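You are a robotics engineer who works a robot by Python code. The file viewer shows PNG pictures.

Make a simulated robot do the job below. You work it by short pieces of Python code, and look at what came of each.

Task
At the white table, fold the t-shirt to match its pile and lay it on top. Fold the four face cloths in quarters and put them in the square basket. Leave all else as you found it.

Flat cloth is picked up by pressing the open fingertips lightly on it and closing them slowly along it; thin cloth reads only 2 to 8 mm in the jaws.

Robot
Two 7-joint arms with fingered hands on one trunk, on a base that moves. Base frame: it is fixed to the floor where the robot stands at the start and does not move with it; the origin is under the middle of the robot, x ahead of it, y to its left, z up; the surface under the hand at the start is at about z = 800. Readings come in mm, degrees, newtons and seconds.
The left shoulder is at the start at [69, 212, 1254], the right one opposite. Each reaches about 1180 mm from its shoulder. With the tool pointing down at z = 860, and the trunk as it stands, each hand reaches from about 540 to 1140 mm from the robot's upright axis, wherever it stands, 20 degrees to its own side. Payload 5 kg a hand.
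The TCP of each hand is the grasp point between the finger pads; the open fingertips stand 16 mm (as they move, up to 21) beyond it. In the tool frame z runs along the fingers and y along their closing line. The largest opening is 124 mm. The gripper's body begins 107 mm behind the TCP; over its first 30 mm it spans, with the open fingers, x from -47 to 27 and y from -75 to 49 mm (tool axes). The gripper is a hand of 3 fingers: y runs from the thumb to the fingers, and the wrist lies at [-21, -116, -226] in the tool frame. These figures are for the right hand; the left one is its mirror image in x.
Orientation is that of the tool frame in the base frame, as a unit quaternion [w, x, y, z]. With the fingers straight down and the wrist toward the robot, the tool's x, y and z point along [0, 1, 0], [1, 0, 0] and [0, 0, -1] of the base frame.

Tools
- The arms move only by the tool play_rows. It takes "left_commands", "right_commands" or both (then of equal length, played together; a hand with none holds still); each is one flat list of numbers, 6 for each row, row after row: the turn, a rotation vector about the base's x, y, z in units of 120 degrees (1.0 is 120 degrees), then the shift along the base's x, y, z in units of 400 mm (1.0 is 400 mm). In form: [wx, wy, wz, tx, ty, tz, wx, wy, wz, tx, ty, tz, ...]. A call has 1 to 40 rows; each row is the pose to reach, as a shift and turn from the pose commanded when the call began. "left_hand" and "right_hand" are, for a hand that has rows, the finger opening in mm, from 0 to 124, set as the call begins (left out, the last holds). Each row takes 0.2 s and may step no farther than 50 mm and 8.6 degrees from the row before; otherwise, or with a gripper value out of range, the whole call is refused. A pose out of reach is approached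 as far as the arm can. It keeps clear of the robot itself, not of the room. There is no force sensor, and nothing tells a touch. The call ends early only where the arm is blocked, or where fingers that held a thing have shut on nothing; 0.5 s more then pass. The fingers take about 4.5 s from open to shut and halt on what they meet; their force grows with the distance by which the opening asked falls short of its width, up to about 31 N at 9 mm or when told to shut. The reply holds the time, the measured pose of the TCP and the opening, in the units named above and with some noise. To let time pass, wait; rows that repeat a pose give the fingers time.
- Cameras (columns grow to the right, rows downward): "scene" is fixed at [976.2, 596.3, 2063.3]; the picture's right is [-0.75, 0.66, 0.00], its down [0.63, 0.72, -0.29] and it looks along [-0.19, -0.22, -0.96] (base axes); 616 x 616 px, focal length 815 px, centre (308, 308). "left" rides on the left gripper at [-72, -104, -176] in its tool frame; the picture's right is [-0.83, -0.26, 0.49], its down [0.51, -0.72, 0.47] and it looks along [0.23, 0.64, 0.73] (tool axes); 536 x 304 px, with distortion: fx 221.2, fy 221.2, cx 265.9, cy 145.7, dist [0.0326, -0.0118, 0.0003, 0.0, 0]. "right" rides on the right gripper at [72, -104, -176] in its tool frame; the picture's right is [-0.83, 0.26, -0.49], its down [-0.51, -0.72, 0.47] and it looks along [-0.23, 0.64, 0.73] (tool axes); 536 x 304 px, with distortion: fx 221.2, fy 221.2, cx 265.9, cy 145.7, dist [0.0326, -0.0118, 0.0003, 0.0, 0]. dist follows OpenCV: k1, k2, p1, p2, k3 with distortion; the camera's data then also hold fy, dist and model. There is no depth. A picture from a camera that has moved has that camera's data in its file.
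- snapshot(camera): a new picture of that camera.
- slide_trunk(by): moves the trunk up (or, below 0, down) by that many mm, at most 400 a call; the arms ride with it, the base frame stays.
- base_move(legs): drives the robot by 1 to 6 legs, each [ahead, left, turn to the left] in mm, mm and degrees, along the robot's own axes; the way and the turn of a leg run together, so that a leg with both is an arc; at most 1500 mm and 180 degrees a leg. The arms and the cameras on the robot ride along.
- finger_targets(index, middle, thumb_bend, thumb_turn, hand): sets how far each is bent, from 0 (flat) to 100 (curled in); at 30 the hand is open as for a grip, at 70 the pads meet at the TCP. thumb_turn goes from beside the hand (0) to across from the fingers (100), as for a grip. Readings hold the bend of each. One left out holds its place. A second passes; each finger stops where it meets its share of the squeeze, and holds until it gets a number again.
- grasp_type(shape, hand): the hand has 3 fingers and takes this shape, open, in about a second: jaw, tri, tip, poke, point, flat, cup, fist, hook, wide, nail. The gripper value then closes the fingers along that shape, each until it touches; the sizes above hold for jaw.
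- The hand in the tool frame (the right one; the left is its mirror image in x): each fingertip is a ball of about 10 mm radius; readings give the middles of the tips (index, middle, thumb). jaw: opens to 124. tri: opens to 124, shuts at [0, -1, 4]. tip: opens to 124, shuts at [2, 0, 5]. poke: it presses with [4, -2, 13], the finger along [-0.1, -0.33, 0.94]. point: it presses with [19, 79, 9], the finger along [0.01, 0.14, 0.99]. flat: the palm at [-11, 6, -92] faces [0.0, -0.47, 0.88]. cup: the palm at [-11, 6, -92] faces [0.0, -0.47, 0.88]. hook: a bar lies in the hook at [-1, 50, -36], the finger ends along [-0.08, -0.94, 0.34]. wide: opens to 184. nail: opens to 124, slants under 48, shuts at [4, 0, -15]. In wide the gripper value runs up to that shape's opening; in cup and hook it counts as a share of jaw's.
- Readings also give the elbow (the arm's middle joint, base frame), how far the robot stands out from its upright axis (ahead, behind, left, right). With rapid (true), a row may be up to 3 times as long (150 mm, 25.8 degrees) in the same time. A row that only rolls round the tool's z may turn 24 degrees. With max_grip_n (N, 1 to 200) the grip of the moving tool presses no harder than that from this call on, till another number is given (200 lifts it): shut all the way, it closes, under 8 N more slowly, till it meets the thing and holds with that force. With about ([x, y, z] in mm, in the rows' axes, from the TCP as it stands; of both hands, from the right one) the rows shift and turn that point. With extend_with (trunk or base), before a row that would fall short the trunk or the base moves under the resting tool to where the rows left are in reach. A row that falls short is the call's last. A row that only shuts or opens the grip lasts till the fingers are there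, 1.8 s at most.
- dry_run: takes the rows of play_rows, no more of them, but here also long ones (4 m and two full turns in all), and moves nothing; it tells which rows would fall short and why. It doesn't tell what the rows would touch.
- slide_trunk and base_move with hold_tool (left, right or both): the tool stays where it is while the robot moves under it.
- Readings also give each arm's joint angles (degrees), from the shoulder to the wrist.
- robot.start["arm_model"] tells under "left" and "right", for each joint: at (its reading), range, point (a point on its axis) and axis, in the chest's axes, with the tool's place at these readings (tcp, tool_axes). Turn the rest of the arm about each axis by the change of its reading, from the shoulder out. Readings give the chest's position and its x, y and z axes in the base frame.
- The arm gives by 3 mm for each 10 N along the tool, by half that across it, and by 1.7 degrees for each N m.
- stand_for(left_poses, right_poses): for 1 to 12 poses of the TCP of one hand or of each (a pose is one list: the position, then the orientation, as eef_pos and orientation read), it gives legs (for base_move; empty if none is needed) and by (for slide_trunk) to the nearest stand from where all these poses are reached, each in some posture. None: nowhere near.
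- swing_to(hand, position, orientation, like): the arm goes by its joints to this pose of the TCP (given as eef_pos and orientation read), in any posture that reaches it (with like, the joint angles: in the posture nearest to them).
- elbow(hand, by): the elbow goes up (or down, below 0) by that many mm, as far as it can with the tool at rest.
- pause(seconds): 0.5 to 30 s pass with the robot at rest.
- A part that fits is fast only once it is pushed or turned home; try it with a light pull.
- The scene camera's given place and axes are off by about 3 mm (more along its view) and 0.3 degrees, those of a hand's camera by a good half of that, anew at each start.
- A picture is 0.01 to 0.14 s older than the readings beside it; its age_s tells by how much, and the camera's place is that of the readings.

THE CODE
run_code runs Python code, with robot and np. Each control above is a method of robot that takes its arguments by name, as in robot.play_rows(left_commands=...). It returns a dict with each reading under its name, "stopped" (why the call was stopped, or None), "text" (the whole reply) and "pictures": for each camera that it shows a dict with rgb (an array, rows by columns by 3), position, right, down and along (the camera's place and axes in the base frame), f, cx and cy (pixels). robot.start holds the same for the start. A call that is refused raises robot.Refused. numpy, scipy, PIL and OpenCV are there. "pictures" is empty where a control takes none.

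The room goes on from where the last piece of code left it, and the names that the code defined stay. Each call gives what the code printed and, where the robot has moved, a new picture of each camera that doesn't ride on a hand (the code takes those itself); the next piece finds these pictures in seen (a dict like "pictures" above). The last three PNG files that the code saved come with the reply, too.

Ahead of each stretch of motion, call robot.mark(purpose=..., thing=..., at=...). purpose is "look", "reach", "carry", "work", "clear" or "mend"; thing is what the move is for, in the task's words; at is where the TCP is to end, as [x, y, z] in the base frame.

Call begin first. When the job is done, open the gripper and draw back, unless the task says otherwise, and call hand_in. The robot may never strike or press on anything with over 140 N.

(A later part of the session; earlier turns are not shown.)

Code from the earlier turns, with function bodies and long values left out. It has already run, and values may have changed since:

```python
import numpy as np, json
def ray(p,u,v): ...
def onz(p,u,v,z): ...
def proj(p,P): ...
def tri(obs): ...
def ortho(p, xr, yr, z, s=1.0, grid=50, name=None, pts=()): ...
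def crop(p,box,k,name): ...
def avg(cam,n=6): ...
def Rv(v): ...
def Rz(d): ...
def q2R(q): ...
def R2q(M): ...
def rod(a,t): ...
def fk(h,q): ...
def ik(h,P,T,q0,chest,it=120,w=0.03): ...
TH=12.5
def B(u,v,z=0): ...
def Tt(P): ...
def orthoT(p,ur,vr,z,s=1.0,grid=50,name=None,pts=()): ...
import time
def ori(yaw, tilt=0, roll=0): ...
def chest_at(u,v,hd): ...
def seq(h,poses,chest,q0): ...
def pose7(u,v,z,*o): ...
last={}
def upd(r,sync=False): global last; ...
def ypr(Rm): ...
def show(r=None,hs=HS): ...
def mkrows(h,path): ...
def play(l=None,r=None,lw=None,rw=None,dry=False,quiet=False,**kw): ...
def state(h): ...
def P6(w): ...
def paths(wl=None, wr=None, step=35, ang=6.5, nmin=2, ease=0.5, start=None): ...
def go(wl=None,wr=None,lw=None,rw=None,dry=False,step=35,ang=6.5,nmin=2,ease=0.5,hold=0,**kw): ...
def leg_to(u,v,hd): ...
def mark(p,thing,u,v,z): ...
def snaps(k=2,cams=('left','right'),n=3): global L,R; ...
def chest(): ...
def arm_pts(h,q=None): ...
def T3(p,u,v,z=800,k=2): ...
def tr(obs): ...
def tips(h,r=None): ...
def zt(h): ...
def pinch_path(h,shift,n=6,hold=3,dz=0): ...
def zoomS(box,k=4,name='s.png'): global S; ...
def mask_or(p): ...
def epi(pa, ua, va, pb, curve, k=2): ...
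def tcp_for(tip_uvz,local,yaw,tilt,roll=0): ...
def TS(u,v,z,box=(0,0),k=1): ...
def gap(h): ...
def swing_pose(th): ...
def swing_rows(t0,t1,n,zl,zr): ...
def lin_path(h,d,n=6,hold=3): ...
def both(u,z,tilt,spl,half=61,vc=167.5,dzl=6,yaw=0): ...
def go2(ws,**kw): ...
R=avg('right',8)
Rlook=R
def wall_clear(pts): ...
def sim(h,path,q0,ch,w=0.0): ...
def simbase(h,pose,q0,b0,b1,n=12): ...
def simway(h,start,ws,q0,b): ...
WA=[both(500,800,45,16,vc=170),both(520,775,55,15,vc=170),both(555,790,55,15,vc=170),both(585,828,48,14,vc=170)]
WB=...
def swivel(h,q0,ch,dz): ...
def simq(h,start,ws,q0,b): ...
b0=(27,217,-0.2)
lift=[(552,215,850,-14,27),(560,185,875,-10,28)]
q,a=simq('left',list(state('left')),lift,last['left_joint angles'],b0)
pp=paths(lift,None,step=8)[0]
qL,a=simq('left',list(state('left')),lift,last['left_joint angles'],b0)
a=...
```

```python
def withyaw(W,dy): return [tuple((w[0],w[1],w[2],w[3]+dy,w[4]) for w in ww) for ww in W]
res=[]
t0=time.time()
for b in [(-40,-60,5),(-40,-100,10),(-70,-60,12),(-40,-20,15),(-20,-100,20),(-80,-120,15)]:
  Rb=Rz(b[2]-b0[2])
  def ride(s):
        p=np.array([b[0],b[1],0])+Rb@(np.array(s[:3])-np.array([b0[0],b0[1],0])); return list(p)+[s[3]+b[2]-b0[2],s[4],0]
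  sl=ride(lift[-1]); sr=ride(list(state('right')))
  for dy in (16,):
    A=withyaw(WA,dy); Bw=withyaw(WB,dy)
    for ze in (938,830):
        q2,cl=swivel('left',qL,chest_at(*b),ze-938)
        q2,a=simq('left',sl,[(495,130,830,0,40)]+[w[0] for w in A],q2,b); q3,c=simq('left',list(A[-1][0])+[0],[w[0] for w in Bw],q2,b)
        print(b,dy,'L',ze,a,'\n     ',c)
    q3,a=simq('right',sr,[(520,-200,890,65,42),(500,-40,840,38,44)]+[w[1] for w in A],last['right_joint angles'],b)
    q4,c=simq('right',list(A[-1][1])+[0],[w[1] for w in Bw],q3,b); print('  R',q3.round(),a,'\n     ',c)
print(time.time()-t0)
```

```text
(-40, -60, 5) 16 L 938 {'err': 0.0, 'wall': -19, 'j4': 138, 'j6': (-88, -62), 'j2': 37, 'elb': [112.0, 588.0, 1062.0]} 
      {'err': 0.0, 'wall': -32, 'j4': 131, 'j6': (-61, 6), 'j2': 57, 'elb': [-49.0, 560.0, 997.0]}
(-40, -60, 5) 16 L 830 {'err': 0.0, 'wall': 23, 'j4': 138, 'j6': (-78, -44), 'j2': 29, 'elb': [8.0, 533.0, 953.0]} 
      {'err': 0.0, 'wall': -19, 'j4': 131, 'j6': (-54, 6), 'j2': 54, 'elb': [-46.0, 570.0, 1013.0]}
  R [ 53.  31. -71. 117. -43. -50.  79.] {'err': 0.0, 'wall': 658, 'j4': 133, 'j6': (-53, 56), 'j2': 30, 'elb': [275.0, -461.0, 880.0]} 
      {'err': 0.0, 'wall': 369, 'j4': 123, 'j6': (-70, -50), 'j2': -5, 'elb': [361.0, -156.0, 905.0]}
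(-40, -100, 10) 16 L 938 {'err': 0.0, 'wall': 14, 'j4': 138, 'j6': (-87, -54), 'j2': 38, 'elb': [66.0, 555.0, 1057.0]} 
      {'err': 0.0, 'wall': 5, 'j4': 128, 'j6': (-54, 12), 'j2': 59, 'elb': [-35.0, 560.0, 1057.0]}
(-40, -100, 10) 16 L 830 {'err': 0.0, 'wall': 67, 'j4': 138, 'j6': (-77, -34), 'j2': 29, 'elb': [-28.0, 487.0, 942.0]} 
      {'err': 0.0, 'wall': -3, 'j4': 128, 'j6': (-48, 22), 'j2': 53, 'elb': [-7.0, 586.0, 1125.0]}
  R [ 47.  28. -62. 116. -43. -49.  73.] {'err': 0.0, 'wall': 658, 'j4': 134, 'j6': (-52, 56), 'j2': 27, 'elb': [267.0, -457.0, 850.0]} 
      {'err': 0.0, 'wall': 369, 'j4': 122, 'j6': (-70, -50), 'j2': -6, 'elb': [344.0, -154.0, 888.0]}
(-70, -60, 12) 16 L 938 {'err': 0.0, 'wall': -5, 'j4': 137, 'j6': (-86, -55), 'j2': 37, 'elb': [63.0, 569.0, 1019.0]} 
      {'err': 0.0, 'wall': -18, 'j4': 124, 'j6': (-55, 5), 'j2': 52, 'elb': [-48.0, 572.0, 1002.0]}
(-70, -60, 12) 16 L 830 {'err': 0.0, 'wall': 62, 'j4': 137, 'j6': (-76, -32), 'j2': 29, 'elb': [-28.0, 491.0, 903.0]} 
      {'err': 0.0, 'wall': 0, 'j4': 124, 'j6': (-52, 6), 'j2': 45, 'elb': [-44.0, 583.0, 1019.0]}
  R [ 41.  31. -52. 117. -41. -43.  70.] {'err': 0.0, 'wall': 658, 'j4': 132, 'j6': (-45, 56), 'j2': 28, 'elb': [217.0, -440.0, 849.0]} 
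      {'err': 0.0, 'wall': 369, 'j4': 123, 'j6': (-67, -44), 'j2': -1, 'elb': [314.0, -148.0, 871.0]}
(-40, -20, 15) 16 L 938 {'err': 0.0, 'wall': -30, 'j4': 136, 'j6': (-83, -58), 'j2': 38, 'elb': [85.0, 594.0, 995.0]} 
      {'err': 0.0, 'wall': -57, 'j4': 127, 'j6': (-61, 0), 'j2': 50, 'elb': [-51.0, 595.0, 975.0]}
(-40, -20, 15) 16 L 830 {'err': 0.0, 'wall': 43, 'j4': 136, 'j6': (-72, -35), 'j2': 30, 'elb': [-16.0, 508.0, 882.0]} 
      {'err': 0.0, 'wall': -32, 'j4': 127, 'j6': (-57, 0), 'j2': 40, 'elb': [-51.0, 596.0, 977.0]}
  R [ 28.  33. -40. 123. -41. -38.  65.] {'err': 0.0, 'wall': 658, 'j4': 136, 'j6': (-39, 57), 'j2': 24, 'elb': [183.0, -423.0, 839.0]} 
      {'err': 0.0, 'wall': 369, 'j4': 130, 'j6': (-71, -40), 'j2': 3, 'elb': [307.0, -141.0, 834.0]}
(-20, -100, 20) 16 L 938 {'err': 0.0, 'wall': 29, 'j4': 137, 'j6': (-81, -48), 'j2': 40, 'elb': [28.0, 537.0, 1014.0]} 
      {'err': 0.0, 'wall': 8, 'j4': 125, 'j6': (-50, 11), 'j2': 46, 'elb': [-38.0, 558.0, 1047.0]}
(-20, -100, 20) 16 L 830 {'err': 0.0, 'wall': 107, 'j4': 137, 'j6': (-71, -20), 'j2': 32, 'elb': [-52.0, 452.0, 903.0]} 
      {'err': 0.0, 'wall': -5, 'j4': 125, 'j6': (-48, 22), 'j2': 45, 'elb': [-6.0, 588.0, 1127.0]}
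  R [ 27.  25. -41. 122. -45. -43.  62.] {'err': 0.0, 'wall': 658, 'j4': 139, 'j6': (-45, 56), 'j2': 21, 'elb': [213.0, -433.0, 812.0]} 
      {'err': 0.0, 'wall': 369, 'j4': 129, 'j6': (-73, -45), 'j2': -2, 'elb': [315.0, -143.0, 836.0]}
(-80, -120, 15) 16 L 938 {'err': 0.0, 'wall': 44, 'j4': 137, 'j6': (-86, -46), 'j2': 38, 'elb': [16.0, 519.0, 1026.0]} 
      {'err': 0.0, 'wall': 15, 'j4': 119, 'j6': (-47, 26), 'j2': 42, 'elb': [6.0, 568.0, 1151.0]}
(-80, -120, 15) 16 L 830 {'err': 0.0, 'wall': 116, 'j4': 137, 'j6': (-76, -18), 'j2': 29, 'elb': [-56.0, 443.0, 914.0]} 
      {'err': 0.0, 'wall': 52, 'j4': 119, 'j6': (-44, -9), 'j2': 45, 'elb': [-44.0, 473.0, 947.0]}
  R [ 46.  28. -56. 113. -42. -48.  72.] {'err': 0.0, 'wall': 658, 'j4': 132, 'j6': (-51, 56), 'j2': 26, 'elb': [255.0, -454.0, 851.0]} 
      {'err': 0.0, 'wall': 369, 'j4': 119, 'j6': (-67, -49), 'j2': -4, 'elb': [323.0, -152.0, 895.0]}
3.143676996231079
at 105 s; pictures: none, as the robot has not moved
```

```python
for b in [(-50,-200,18),(-30,-240,20),(-10,-260,25)]:
  Rb=Rz(b[2]-b0[2])
  def ride(s):
        p=np.array([b[0],b[1],0])+Rb@(np.array(s[:3])-np.array([b0[0],b0[1],0])); return list(p)+[s[3]+b[2]-b0[2],s[4],0]
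  sl=ride(lift[-1]); sr=ride(list(state('right'))); print(np.round(sl),np.round(sr))
  for dy in (12,18):
    A=withyaw(WA,dy); Bw=withyaw(WB,dy)
    q2,a=simq('left',sl,[(495,130,830,0,40)]+[w[0] for w in A],qL,b); q3,c=simq('left',list(A[-1][0])+[0],[w[0] for w in Bw],q2,b)
    print(b,dy,'L',a,'\n     ',c)
    q3,a=simq('right',sr,[(540,-220,890,70,42),(505,-40,840,40,44)]+[w[1] for w in A],last['right_joint angles'],b)
    q4,c=simq('right',list(A[-1][1])+[0],[w[1] for w in Bw],q3,b); print('  R',q3.round(),a,'\n     ',c)
```

```text
[466. -64. 875.   8.  28.   0.] [ 522. -282.  925.  103.   40.    0.]
(-50, -200, 18) 12 L {'err': 0.0, 'wall': 107, 'j4': 138, 'j6': (-86, -32), 'j2': 38, 'elb': [-24.0, 460.0, 1052.0]} 
      {'err': 0.0, 'wall': 75, 'j4': 116, 'j6': (-32, 36), 'j2': 38, 'elb': [36.0, 491.0, 1173.0]}
  R [ 51.  22. -64. 110. -46. -62.  76.] {'err': 0.0, 'wall': 643, 'j4': 133, 'j6': (-65, 56), 'j2': 21, 'elb': [324.0, -456.0, 847.0]} 
      {'err': 0.0, 'wall': 352, 'j4': 116, 'j6': (-74, -61), 'j2': -13, 'elb': [342.0, -139.0, 928.0]}
(-50, -200, 18) 18 L {'err': 0.0, 'wall': 110, 'j4': 138, 'j6': (-85, -40), 'j2': 38, 'elb': [-16.0, 456.0, 1045.0]} 
      {'err': 0.0, 'wall': 86, 'j4': 118, 'j6': (-40, 33), 'j2': 39, 'elb': [31.0, 494.0, 1183.0]}
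  R [ 52.  25. -65. 111. -44. -55.  76.] {'err': 0.0, 'wall': 665, 'j4': 133, 'j6': (-59, 56), 'j2': 24, 'elb': [335.0, -477.0, 858.0]} 
      {'err': 0.0, 'wall': 378, 'j4': 117, 'j6': (-69, -56), 'j2': -10, 'elb': [359.0, -164.0, 925.0]}
[481. -86. 875.  10.  28.   0.] [ 545. -302.  925.  105.   40.    0.]
(-30, -240, 20) 12 L {'err': 0.0, 'wall': 146, 'j4': 138, 'j6': (-86, -28), 'j2': 38, 'elb': [-40.0, 423.0, 1057.0]} 
      {'err': 0.0, 'wall': 93, 'j4': 115, 'j6': (-27, 39), 'j2': 38, 'elb': [44.0, 450.0, 1165.0]}
  R [ 51.  19. -65. 108. -48. -64.  75.] {'err': 0.0, 'wall': 643, 'j4': 134, 'j6': (-68, 56), 'j2': 18, 'elb': [346.0, -457.0, 839.0]} 
      {'err': 0.0, 'wall': 352, 'j4': 114, 'j6': (-76, -61), 'j2': -17, 'elb': [346.0, -139.0, 938.0]}
(-30, -240, 20) 18 L {'err': 0.0, 'wall': 148, 'j4': 138, 'j6': (-85, -36), 'j2': 39, 'elb': [-32.0, 421.0, 1053.0]} 
      {'err': 0.0, 'wall': 104, 'j4': 117, 'j6': (-36, 36), 'j2': 37, 'elb': [41.0, 454.0, 1184.0]}
  R [ 52.  22. -65. 110. -45. -58.  76.] {'err': 0.0, 'wall': 666, 'j4': 134, 'j6': (-62, 56), 'j2': 20, 'elb': [358.0, -479.0, 849.0]} 
      {'err': 0.0, 'wall': 378, 'j4': 115, 'j6': (-71, -57), 'j2': -13, 'elb': [364.0, -164.0, 933.0]}
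[486. -62. 875.  15.  28.   0.] [ 568. -272.  925.  110.   40.    0.]
(-10, -260, 25) 12 L {'err': 0.0, 'wall': 177, 'j4': 138, 'j6': (-85, -21), 'j2': 38, 'elb': [-63.0, 387.0, 1029.0]} 
      {'err': 0.0, 'wall': 102, 'j4': 113, 'j6': (-23, 39), 'j2': 33, 'elb': [41.0, 425.0, 1145.0]}
  R [ 40.  14. -52. 110. -53. -59.  68.] {'err': 0.0, 'wall': 643, 'j4': 137, 'j6': (-62, 56), 'j2': 13, 'elb': [302.0, -445.0, 802.0]} 
      {'err': 0.0, 'wall': 352, 'j4': 116, 'j6': (-75, -60), 'j2': -17, 'elb': [330.0, -138.0, 913.0]}
(-10, -260, 25) 18 L {'err': 0.0, 'wall': 178, 'j4': 138, 'j6': (-84, -30), 'j2': 39, 'elb': [-54.0, 390.0, 1033.0]} 
      {'err': 0.0, 'wall': 112, 'j4': 115, 'j6': (-32, 35), 'j2': 32, 'elb': [36.0, 430.0, 1166.0]}
  R [ 41.  18. -53. 111. -49. -54.  67.] {'err': 0.0, 'wall': 665, 'j4': 138, 'j6': (-57, 56), 'j2': 16, 'elb': [319.0, -469.0, 810.0]} 
      {'err': 0.0, 'wall': 378, 'j4': 118, 'j6': (-72, -55), 'j2': -14, 'elb': [348.0, -162.0, 904.0]}
at 105 s; pictures: none, as the robot has not moved
```

```python
def legs_to(pts):
    global last
    keep=last; out=[]; cur=dict(last)
    for p in pts:
        last=cur; out.append(leg_to(*p)); cur=dict(cur); P=B(p[0],p[1]); cur['robot x, y, heading']=[P[0],P[1],TH+p[2]]
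    last=keep; return out
mark('clear','t-shirt',560,185,875)
x=go(lift,None,step=16)
print('wall',wall_clear(arm_pts('left')))
if not x['stopped']:
    mark('reach','t-shirt',520,230,780)
    upd(robot.base_move(legs=legs_to([(27,60,0),(-50,-200,18)])),True); show()
    print('wall',wall_clear(arm_pts('left')))
    snaps(); S=avg('scene',3); orthoT(S,(480,880),(0,400),815,s=2.6,name='s.png')
```

```text
t 106.8 stopped None robot [ 27. 217.] -0.2 chest z 1263.2
  left [559.3 184.  876.3] [-9.9 27.7  0.1] err [-0.7 -1.   1.3] w 21.7 bend [63.0, 63.0, 63.0, 100.0] 
     tips [[-7.9, 21.2, 5.2], [15.7, 20.6, 5.2], [-0.9, -22.7, 3.9]] q [ 65.  35. -81. 138. -18. -91.  75.]
wall 55.193030763759424
t 111.4 stopped None robot [ -51. -203.] 17.4 chest z 1263.1
  left [467.3 -70.1 875.7] [ 7.7 27.8  0. ] err [0. 0. 0.] w 21.7 bend [63.0, 63.0, 63.0, 100.0] 
     tips [[-7.9, 21.2, 5.2], [15.7, 20.6, 5.2], [-0.9, -22.7, 3.9]] q [ 65.  35. -81. 138. -18. -91.  75.]
  right [ 521.6 -288.5  926. ] [102.2  40.1   0.7] err [0. 0. 0.] w 22.3 bend [63.0, 63.0, 63.0, 100.0] 
     tips [[8.0, 20.2, 4.2], [-15.6, 20.7, 4.9], [-0.2, -21.4, 3.7]] q [ 27.  67. -14. 111. -39.  60.  95.]
wall 244.10510741345615
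at 111 s; pictures: scene, left.png, right.png, s.png
```

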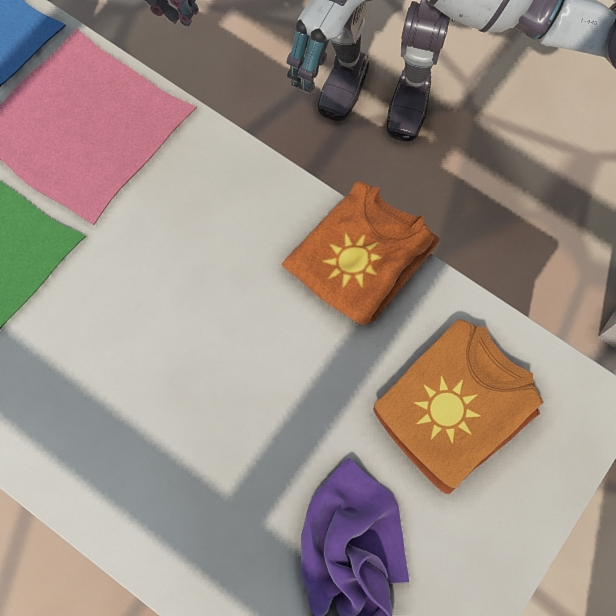

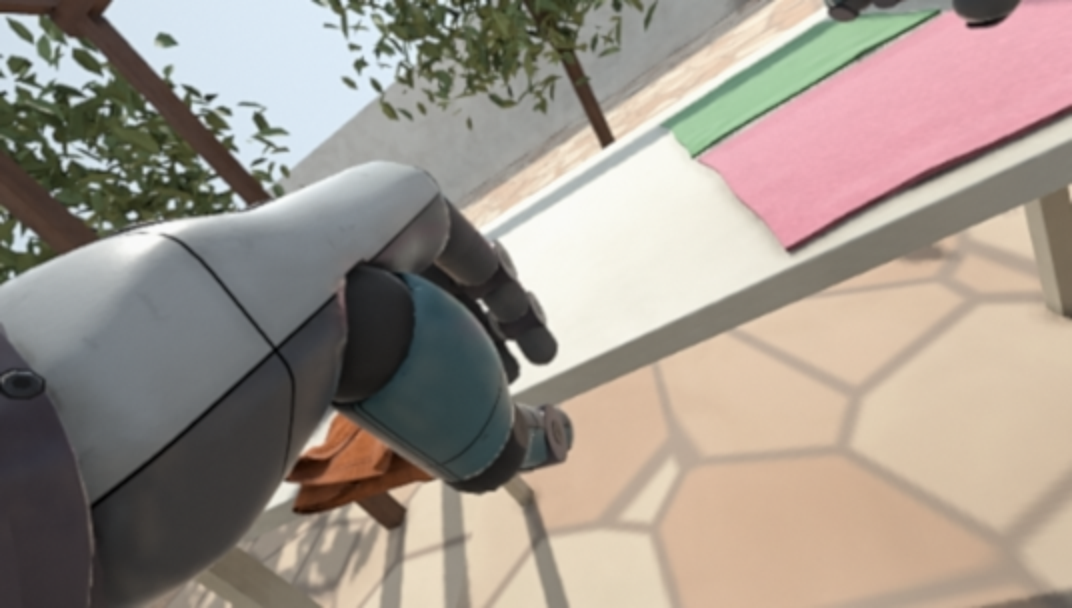

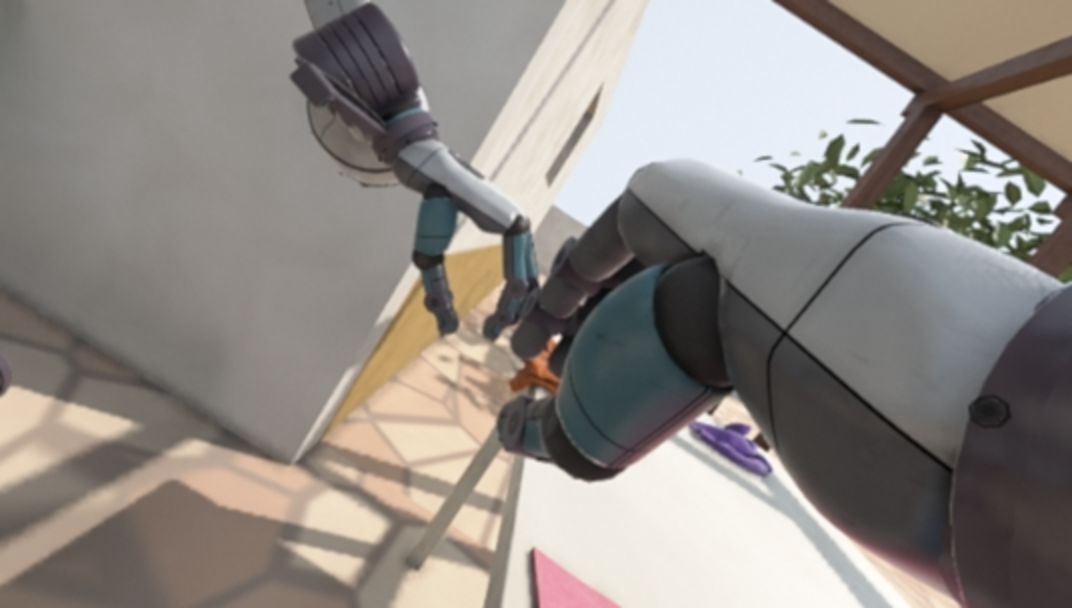

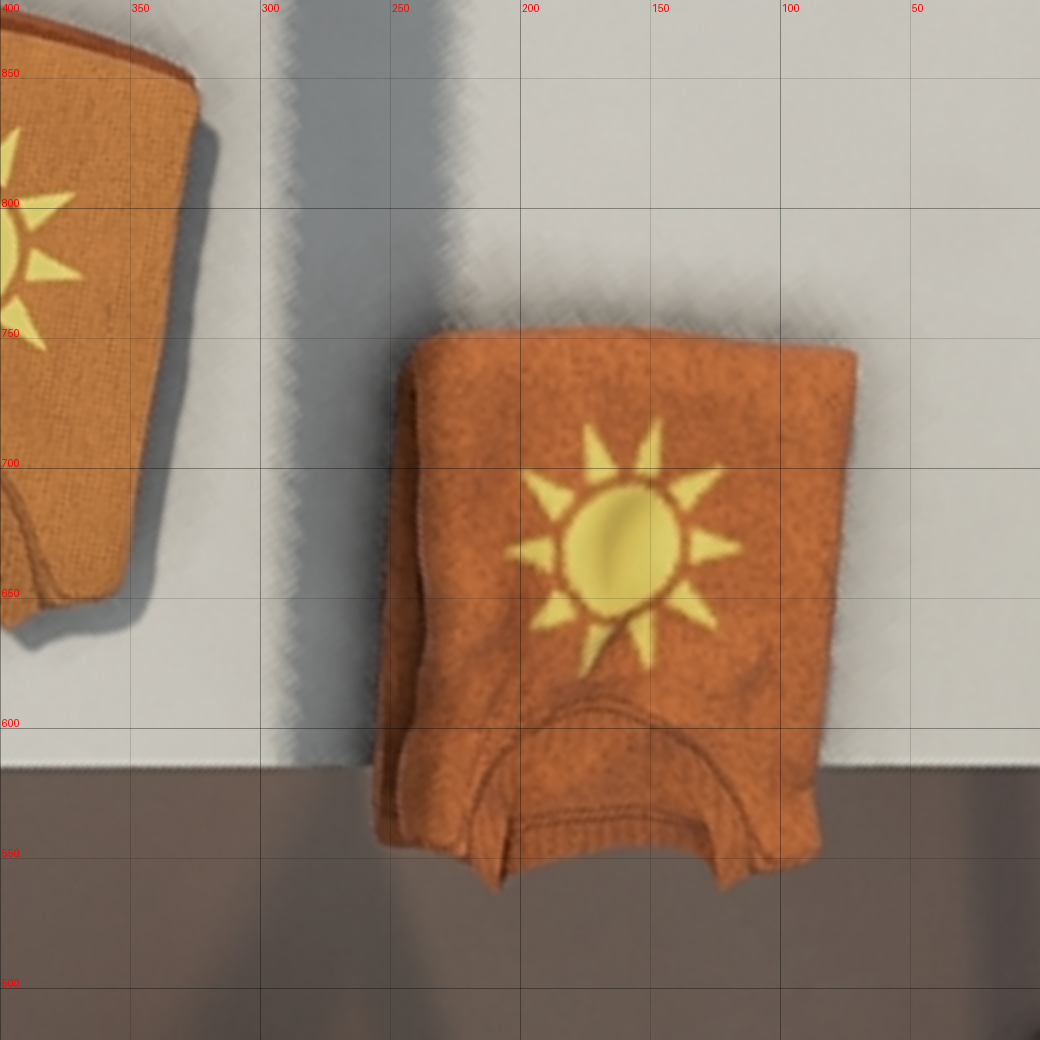

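```python
print('wall corner',T3(R,293,462,0),T3(R,0,285,0))
TB=(0,-55,3)
def pair(u,z,tilt,vl=227,vr=113,yl=1,yr=29,dzl=6,TBl=TB):
    return tcp_for((u,vl,z+dzl),TBl,yl,tilt),tcp_for((u,vr,z),TBl,yr,tilt)
e=pair(515,758,52,vl=226,vr=95); print(np.round(e))
wl=[(485,60,850,4,38),(505,190,820,1,48),e[0]]
wr=[(525,-215,895,75,42),(505,-50,845,42,46),e[1]]
def check(wl,wr,**k):
    l,r=paths(wl,wr,**k)
    for h,pp in (('left',l),('right',r)):
        if pp is None: continue
        res=sim(h,pp,last[h+'_joint angles'],chest()); Q=np.array([x[0] for x in res])
        print(h,len(pp),'err',round(max(x[1] for x in res),1),'wall',round(min(x[2] for x in res)),'j4',Q[:,3].max().round(),'q',Q[-1].round(),'elb',res[-1][3].round())
    if l and r:
        print('cams',round(min(np.linalg.norm((a[0]+a[1]@[-72,-104,-176])-(b[0]+b[1]@[72,-104,-176])) for a,b in zip(l,r))))
check(wl,wr)
mark('reach','t-shirt',590,227,826)
d=go(wl,wr,dry=True,step=32)
if 'every row is in reach' in d['text']:
    x=go(wl,wr,step=32,lw=90,rw=90)
    print('wall',wall_clear(arm_pts('left')))
    snaps(); zoomS((300,100,500,330),4)
```

```text
wall corner [189.8 699.2   0. ] [-778.6  683.3    0. ]
[[546. 227. 809.   1.  52.   0.]
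 [543. 110. 803.  29.  52.   0.]]
left 16 err 0.0 wall 118 j4 138.0 q [ 58.  63. -75. 113. -65. -43. 124.] elb [ -37.  459. 1052.]
right 16 err 0.0 wall 655 j4 132.0 q [ 50.  23. -70. 109. -56. -60.  84.] elb [ 311. -472.  845.]
cams 78
every row is in reach
left fingertips at the last pose, as now bent (base frame): [[503.0, 335.0, 823.0], [497.0, 358.0, 823.0], [475.0, 336.0, 789.0]]
right fingertips at the last pose, as now bent (base frame): [[513.0, 241.0, 816.0], [529.0, 223.0, 817.0], [498.0, 217.0, 784.0]]
t 115.3 stopped None robot [ -51. -203.] 17.4 chest z 1262.9
  left [546.1 225.8 809.8] [ 1.2 51.8 -0. ] err [-0.4 -0.7  0.6] w 91.4 bend [41.0, 41.0, 41.0, 99.0] 
     tips [[-8.9, 54.1, 4.4], [15.5, 54.9, 4.7], [-0.7, -55.3, 4.3]] q [ 58.  63. -74. 113. -64. -43. 124.]
  right [542.5 109.4 803.9] [29.1 52.1 -0.1] err [-0.  -0.9  0.7] w 90.0 bend [41.0, 41.0, 41.0, 99.0] 
     tips [[8.3, 54.4, 4.9], [-15.8, 54.7, 5.4], [0.4, -55.8, 2.1]] q [ 44.  21. -64. 109. -58. -55.  80.]
wall 125.71890167186694
at 115 s; pictures: scene, left.png, right.png, s.png
```

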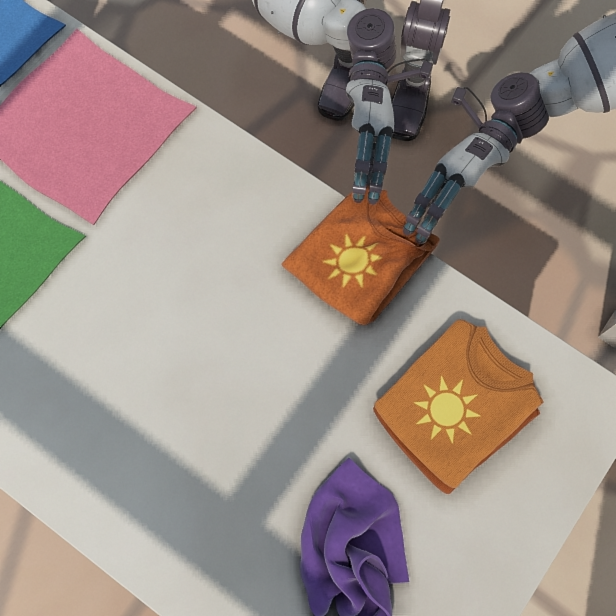

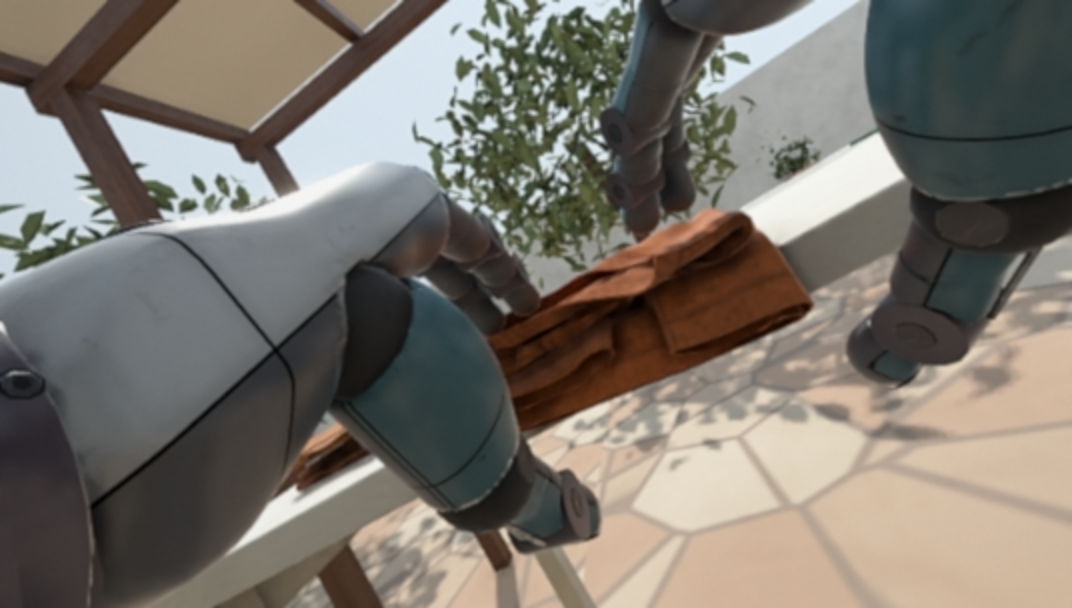

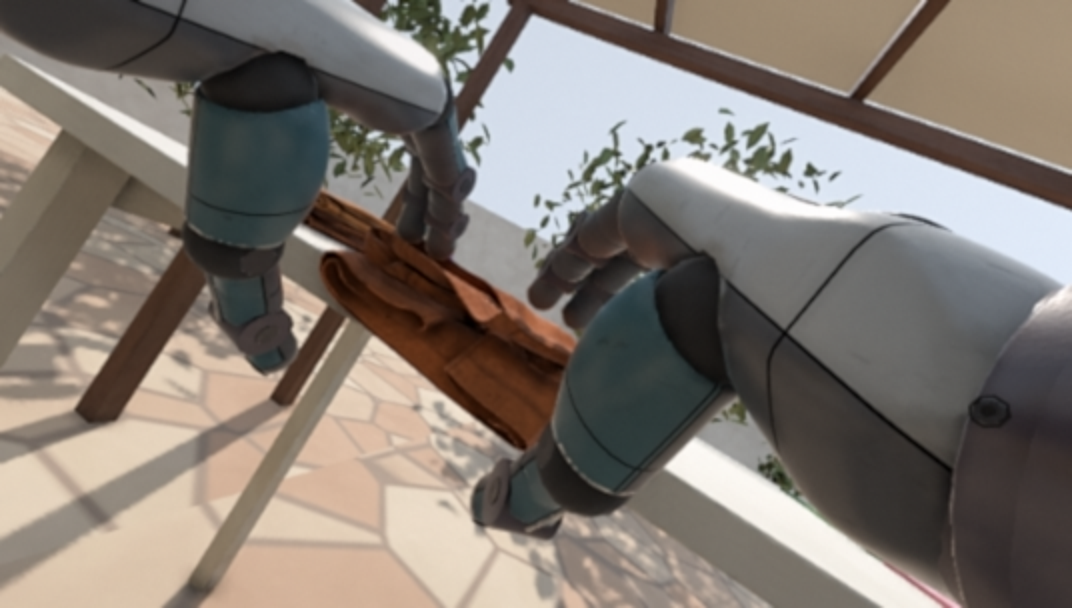

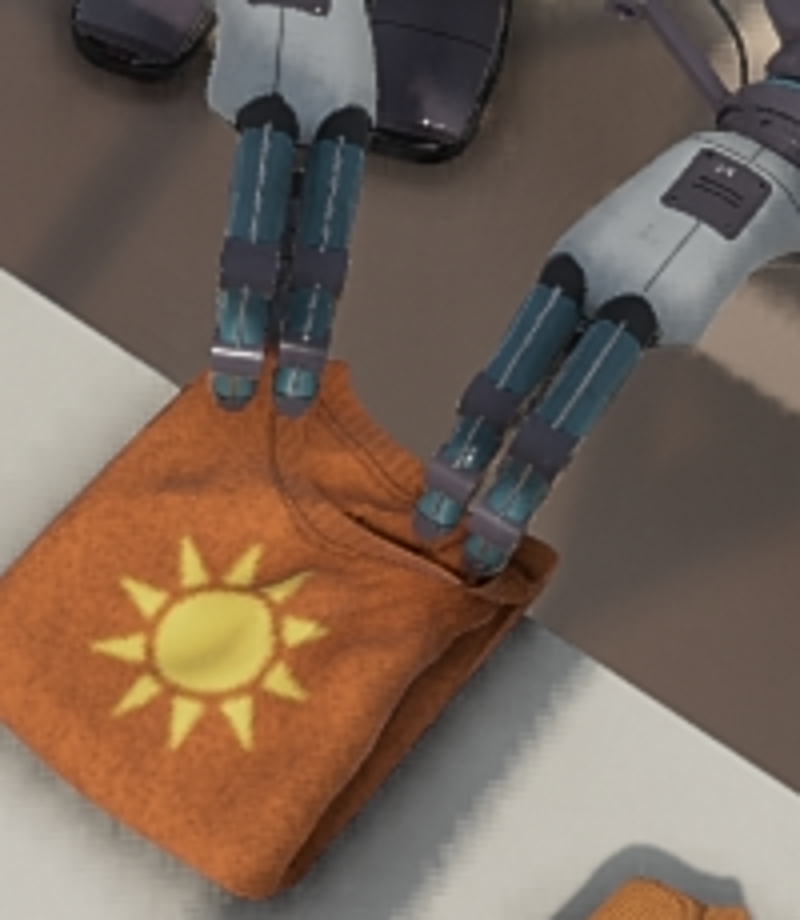

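```python
R=avg('right',8); L=avg('left',8); S=avg('scene',8)
crop(R,(150,80,310,240),7,'a.png'); crop(L,(230,80,420,240),6,'b.png'); crop(S,(340,175,450,275),10,'c.png')
print('hem R corner',tr([(L,808,308),(R,525,447)]))
print('flap corner',tr([(L,675,353),(R,447,373)]))
print('left flap corner',tr([(L,612,355),(R,421,331)]))
print('collar tip R',tr([(L,652,270),(R,500,312)]))
print([Tt(t).round(1) for t in tips('left')],[Tt(t).round(1) for t in tips('right')])
```

```text
hem R corner (array([565. , 100.3, 775.2]), [3.1, 3.1])
flap corner (array([571. , 160.3, 783. ]), [3.0, 3.0])
left flap corner (array([571. , 187.8, 795.8]), [4.0, 4.0])
collar tip R (array([560.5, 148.7, 826.6]), [1.1, 1.1])
[array([583.2, 217.7, 849.6]), array([583.5, 242.1, 850. ]), array([515.3, 224.5, 763.7])] [array([571.1, 134.7, 843.8]), array([583.3, 113.9, 843.8]), array([513.8,  93.9, 758.6])]
at 115 s; pictures: a.png, b.png, c.png
```

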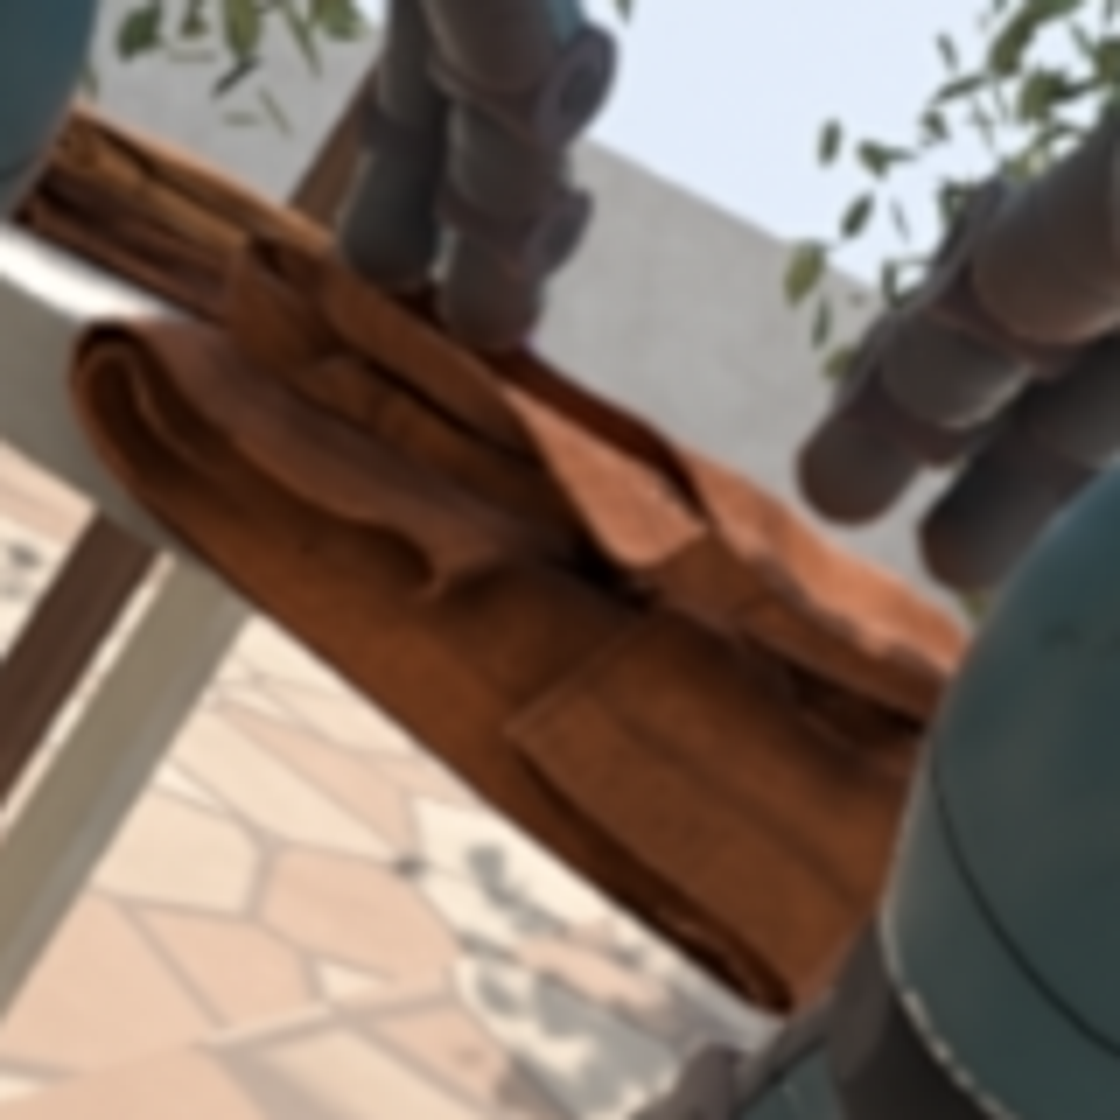

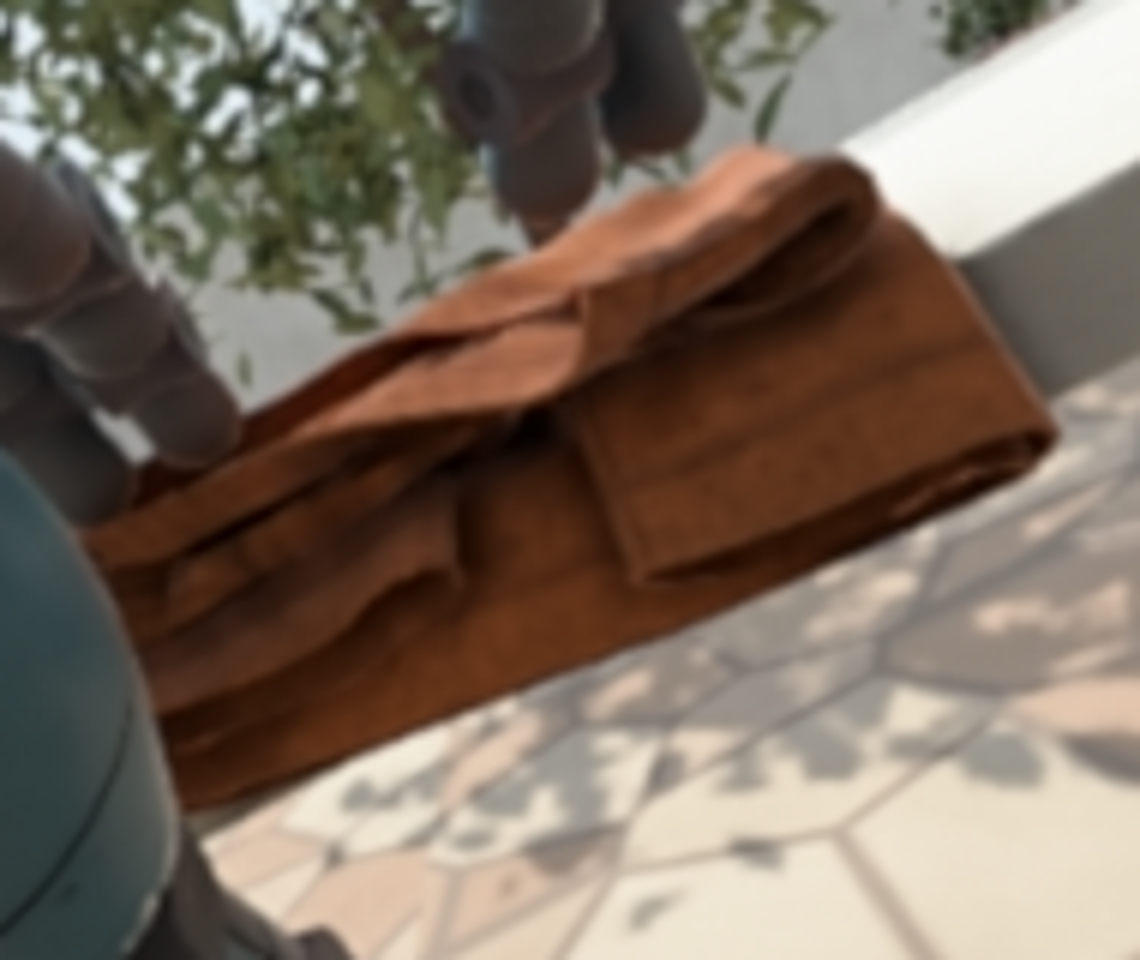

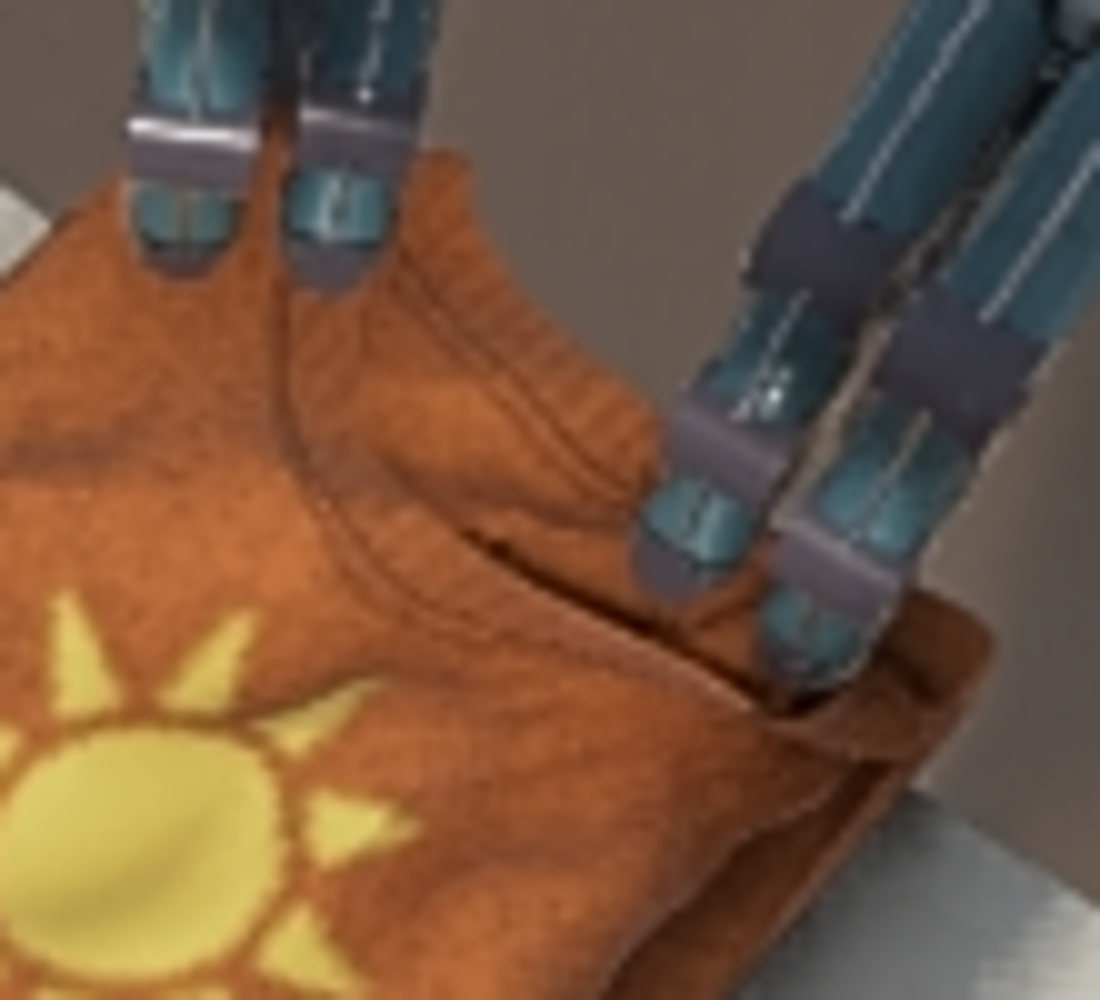

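```python
def trs(obs):
    X,e=tri(obs); return Tt(X).round(1),e
def h2(p,u,v): return (p,(u-.5)/2,(v-.5)/2)
print('left corner',trs([(S,439,238.6),h2(R,326,257)]))
print('right corner',trs([(Rlook,206.4,226.8),h2(L,811,303),h2(R,528,446)]))
cl=[(527,434),(600,403),(670,375),(740,346),(800,320)]
for u,v in [(345,312),(380,340),(420,374),(470,415),(520,448)]: print(epi(R,u,v,L,cl),T3(R,u,v,775))
# table edge as seen by each hand
def onu(p,u,v,U):
    o,d=ray(p,(u-.5)/2,(v-.5)/2); o=Tt(o); d=Tt(d); return (o+d*(U-o[0])/d[0]).round(1)
print('L table top/bottom edge',onu(L,780,247,579),onu(L,808,290,579),onu(L,300,520,579),onu(L,330,548,579))
print('R table top/bottom edge',onu(R,800,548,579),onu(R,740,583,579),onu(R,150,155,579),onu(R,130,178,579))
print('hem at u=565',[onu(R,u,v,565) for u,v in [(345,312),(420,374),(520,448)]],[onu(L,u,v,565) for u,v in cl])
```

```text
left corner (array([549.9, 253.4, 801. ]), [0.6, 0.6])
right corner (array([553.8,  98.7, 778.1]), [2.6, 4.7, 2.1])
(array([554., 227., 780.]), np.float64(14.2)) [576.5 242.1 775. ]
(array([545., 194., 780.]), np.float64(15.0)) [566.9 205.7 775. ]
(array([534., 159., 780.]), np.float64(17.2)) [553.9 167.5 775. ]
(array([524., 124., 780.]), np.float64(20.0)) [543.2 129.2 775. ]
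(array([526.,  98., 780.]), np.float64(51.8)) [545.9 100.2 775. ]
L table top/bottom edge [579.   93.3 806. ] [579.   93.1 782.1] [579.  423.  801.3] [579.  412.4 776.3]
R table top/bottom edge [579.  -32.  803.2] [579.  -17.4 774. ] [579.  458.3 790.9] [579.  462.1 768.3]
hem at u=565 [array([565. , 234.3, 777.6]), array([565. , 172.1, 772.3]), array([565. , 102.5, 770.2])] [array([565. , 247.6, 785.5]), array([565. , 204.5, 782.5]), array([565. , 167.3, 779.2]), array([565. , 132.9, 776.7]), array([565. , 105.6, 775.2])]
at 115 s; pictures: none, as the robot has not moved
```

```python
TB=(0,-66,3)
def pair(u,z,tilt=52,vl=232,vr=112,yl=1,yr=29,dzl=5): return tcp_for((u,vl,z+dzl),TB,yl,tilt),tcp_for((u,vr,z),TB,yr,tilt)
W=[pair(492,764,vl=219,vr=92),pair(520,757,vl=224,vr=100),pair(556,754,vl=229),pair(565,768),pair(565,795),pair(566,816)]
wl=[w[0] for w in W]; wr=[w[1] for w in W]
check(wl,wr,step=14)
l,r=paths(wl[:1],wr[:1],step=8)
l2,r2=paths(wl[1:],wr[1:],step=14,start={'left':wl[0],'right':wr[0]})
d=play(l+l2,r+r2,dry=True)
if 'every row is in reach' in d['text']:
    x=play(l+l2,r+r2,lw=112,rw=112)
    print([Tt(t).round(1) for t in tips('left')],[Tt(t).round(1) for t in tips('right')])
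    snaps(); zoomS((300,100,500,330),4)
```

```text
left 12 err 0.0 wall 121 j4 116.0 q [ 66.  62. -73. 113. -52. -38. 116.] elb [  -7.  462. 1066.]
right 12 err 0.0 wall 645 j4 112.0 q [ 51.  19. -61. 109. -47. -56.  73.] elb [ 322. -440.  844.]
cams 62
every row is in reach
left fingertips at the last pose, as now bent (base frame): [[578.0, 357.0, 914.0], [573.0, 382.0, 915.0], [509.0, 350.0, 828.0]]
right fingertips at the last pose, as now bent (base frame): [[580.0, 287.0, 909.0], [596.0, 269.0, 910.0], [533.0, 235.0, 824.0]]
t 118.6 stopped None robot [ -51. -203.] 17.4 chest z 1262.9
  left [604.  231.4 874.9] [ 0.8 52.1  0.2] err [-0.3 -1.3  0. ] w 113.9 bend [34.0, 34.0, 33.0, 98.0] 
     tips [[-9.1, 66.0, 4.4], [16.1, 64.9, 5.1], [1.0, -67.0, 4.3]] q [ 66.  62. -73. 113. -52. -39. 116.]
  right [599.4 128.8 869.9] [29. 52.  0.] err [-0.1 -1.7  0. ] w 112.4 bend [34.0, 34.0, 34.0, 98.0] 
     tips [[9.1, 66.8, 5.6], [-16.2, 66.1, 4.6], [-1.5, -67.7, 2.2]] q [ 51.  20. -61. 110. -47. -56.  73.]
[array([648.2, 222.9, 924.2]), array([647.7, 248.1, 923. ]), array([566.2, 231.9, 819.4])] [array([634.8, 158.9, 919.1]), array([646. , 136.2, 919.2]), array([565.2, 108.1, 815.2])]
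at 119 s; pictures: scene, left.png, right.png, s.png
```

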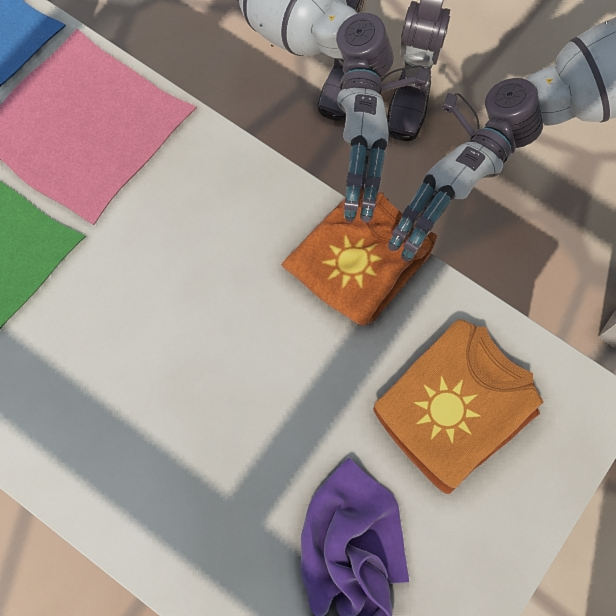

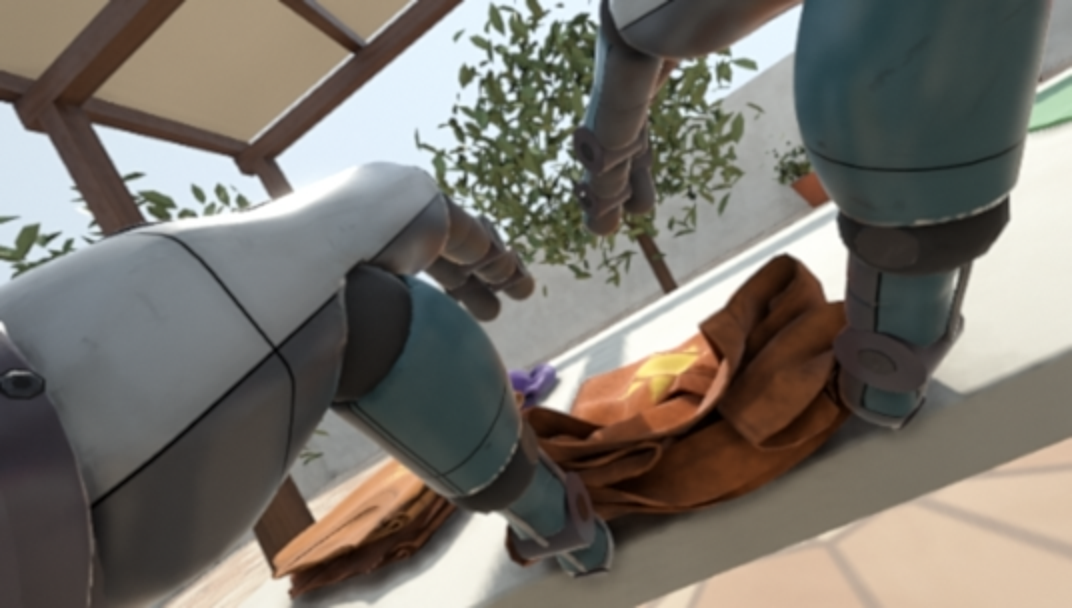

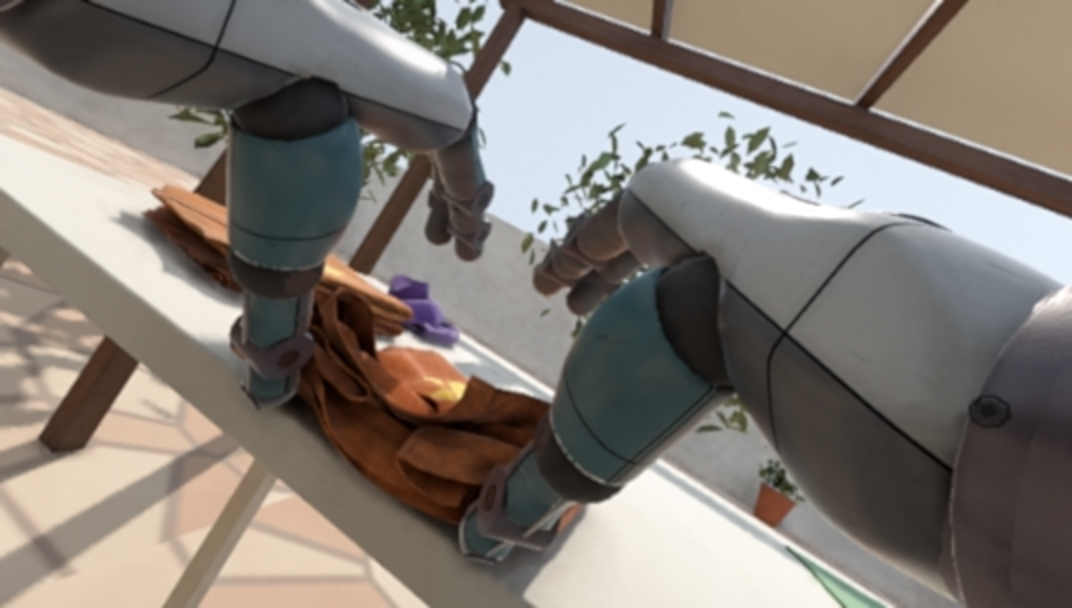

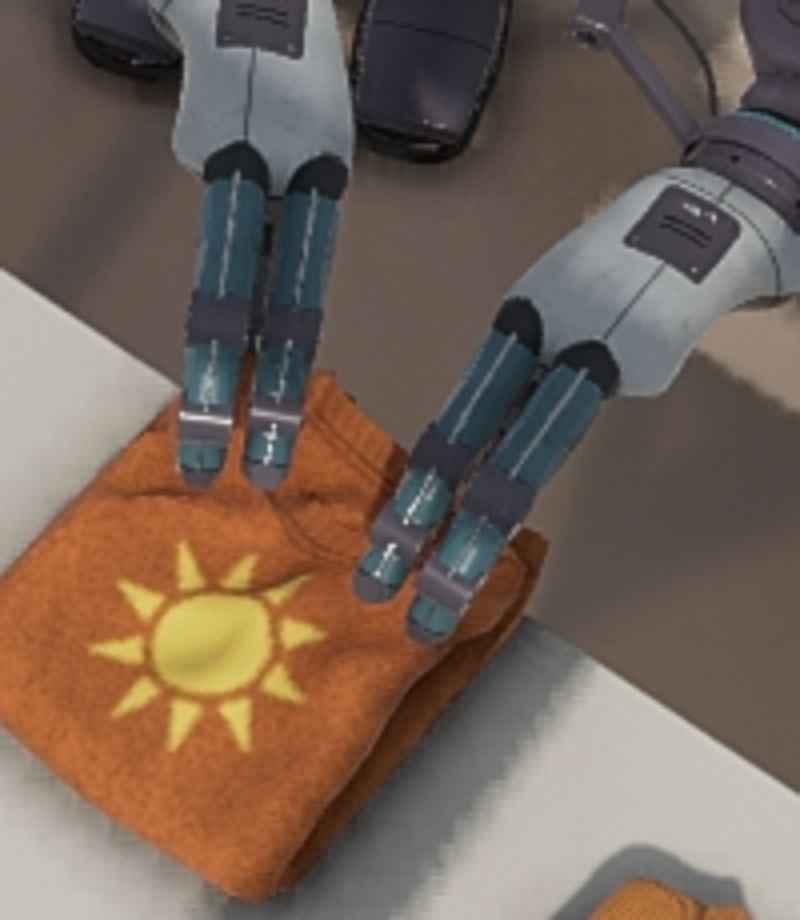

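```python
R=avg('right',8); L=avg('left',8); S=avg('scene',8)
crop(R,(100,120,310,300),6,'a.png'); crop(L,(230,110,490,300),5,'b.png'); crop(S,(335,170,455,280),9,'c.png')
```

```text
at 119 s; pictures: a.png, b.png, c.png
```

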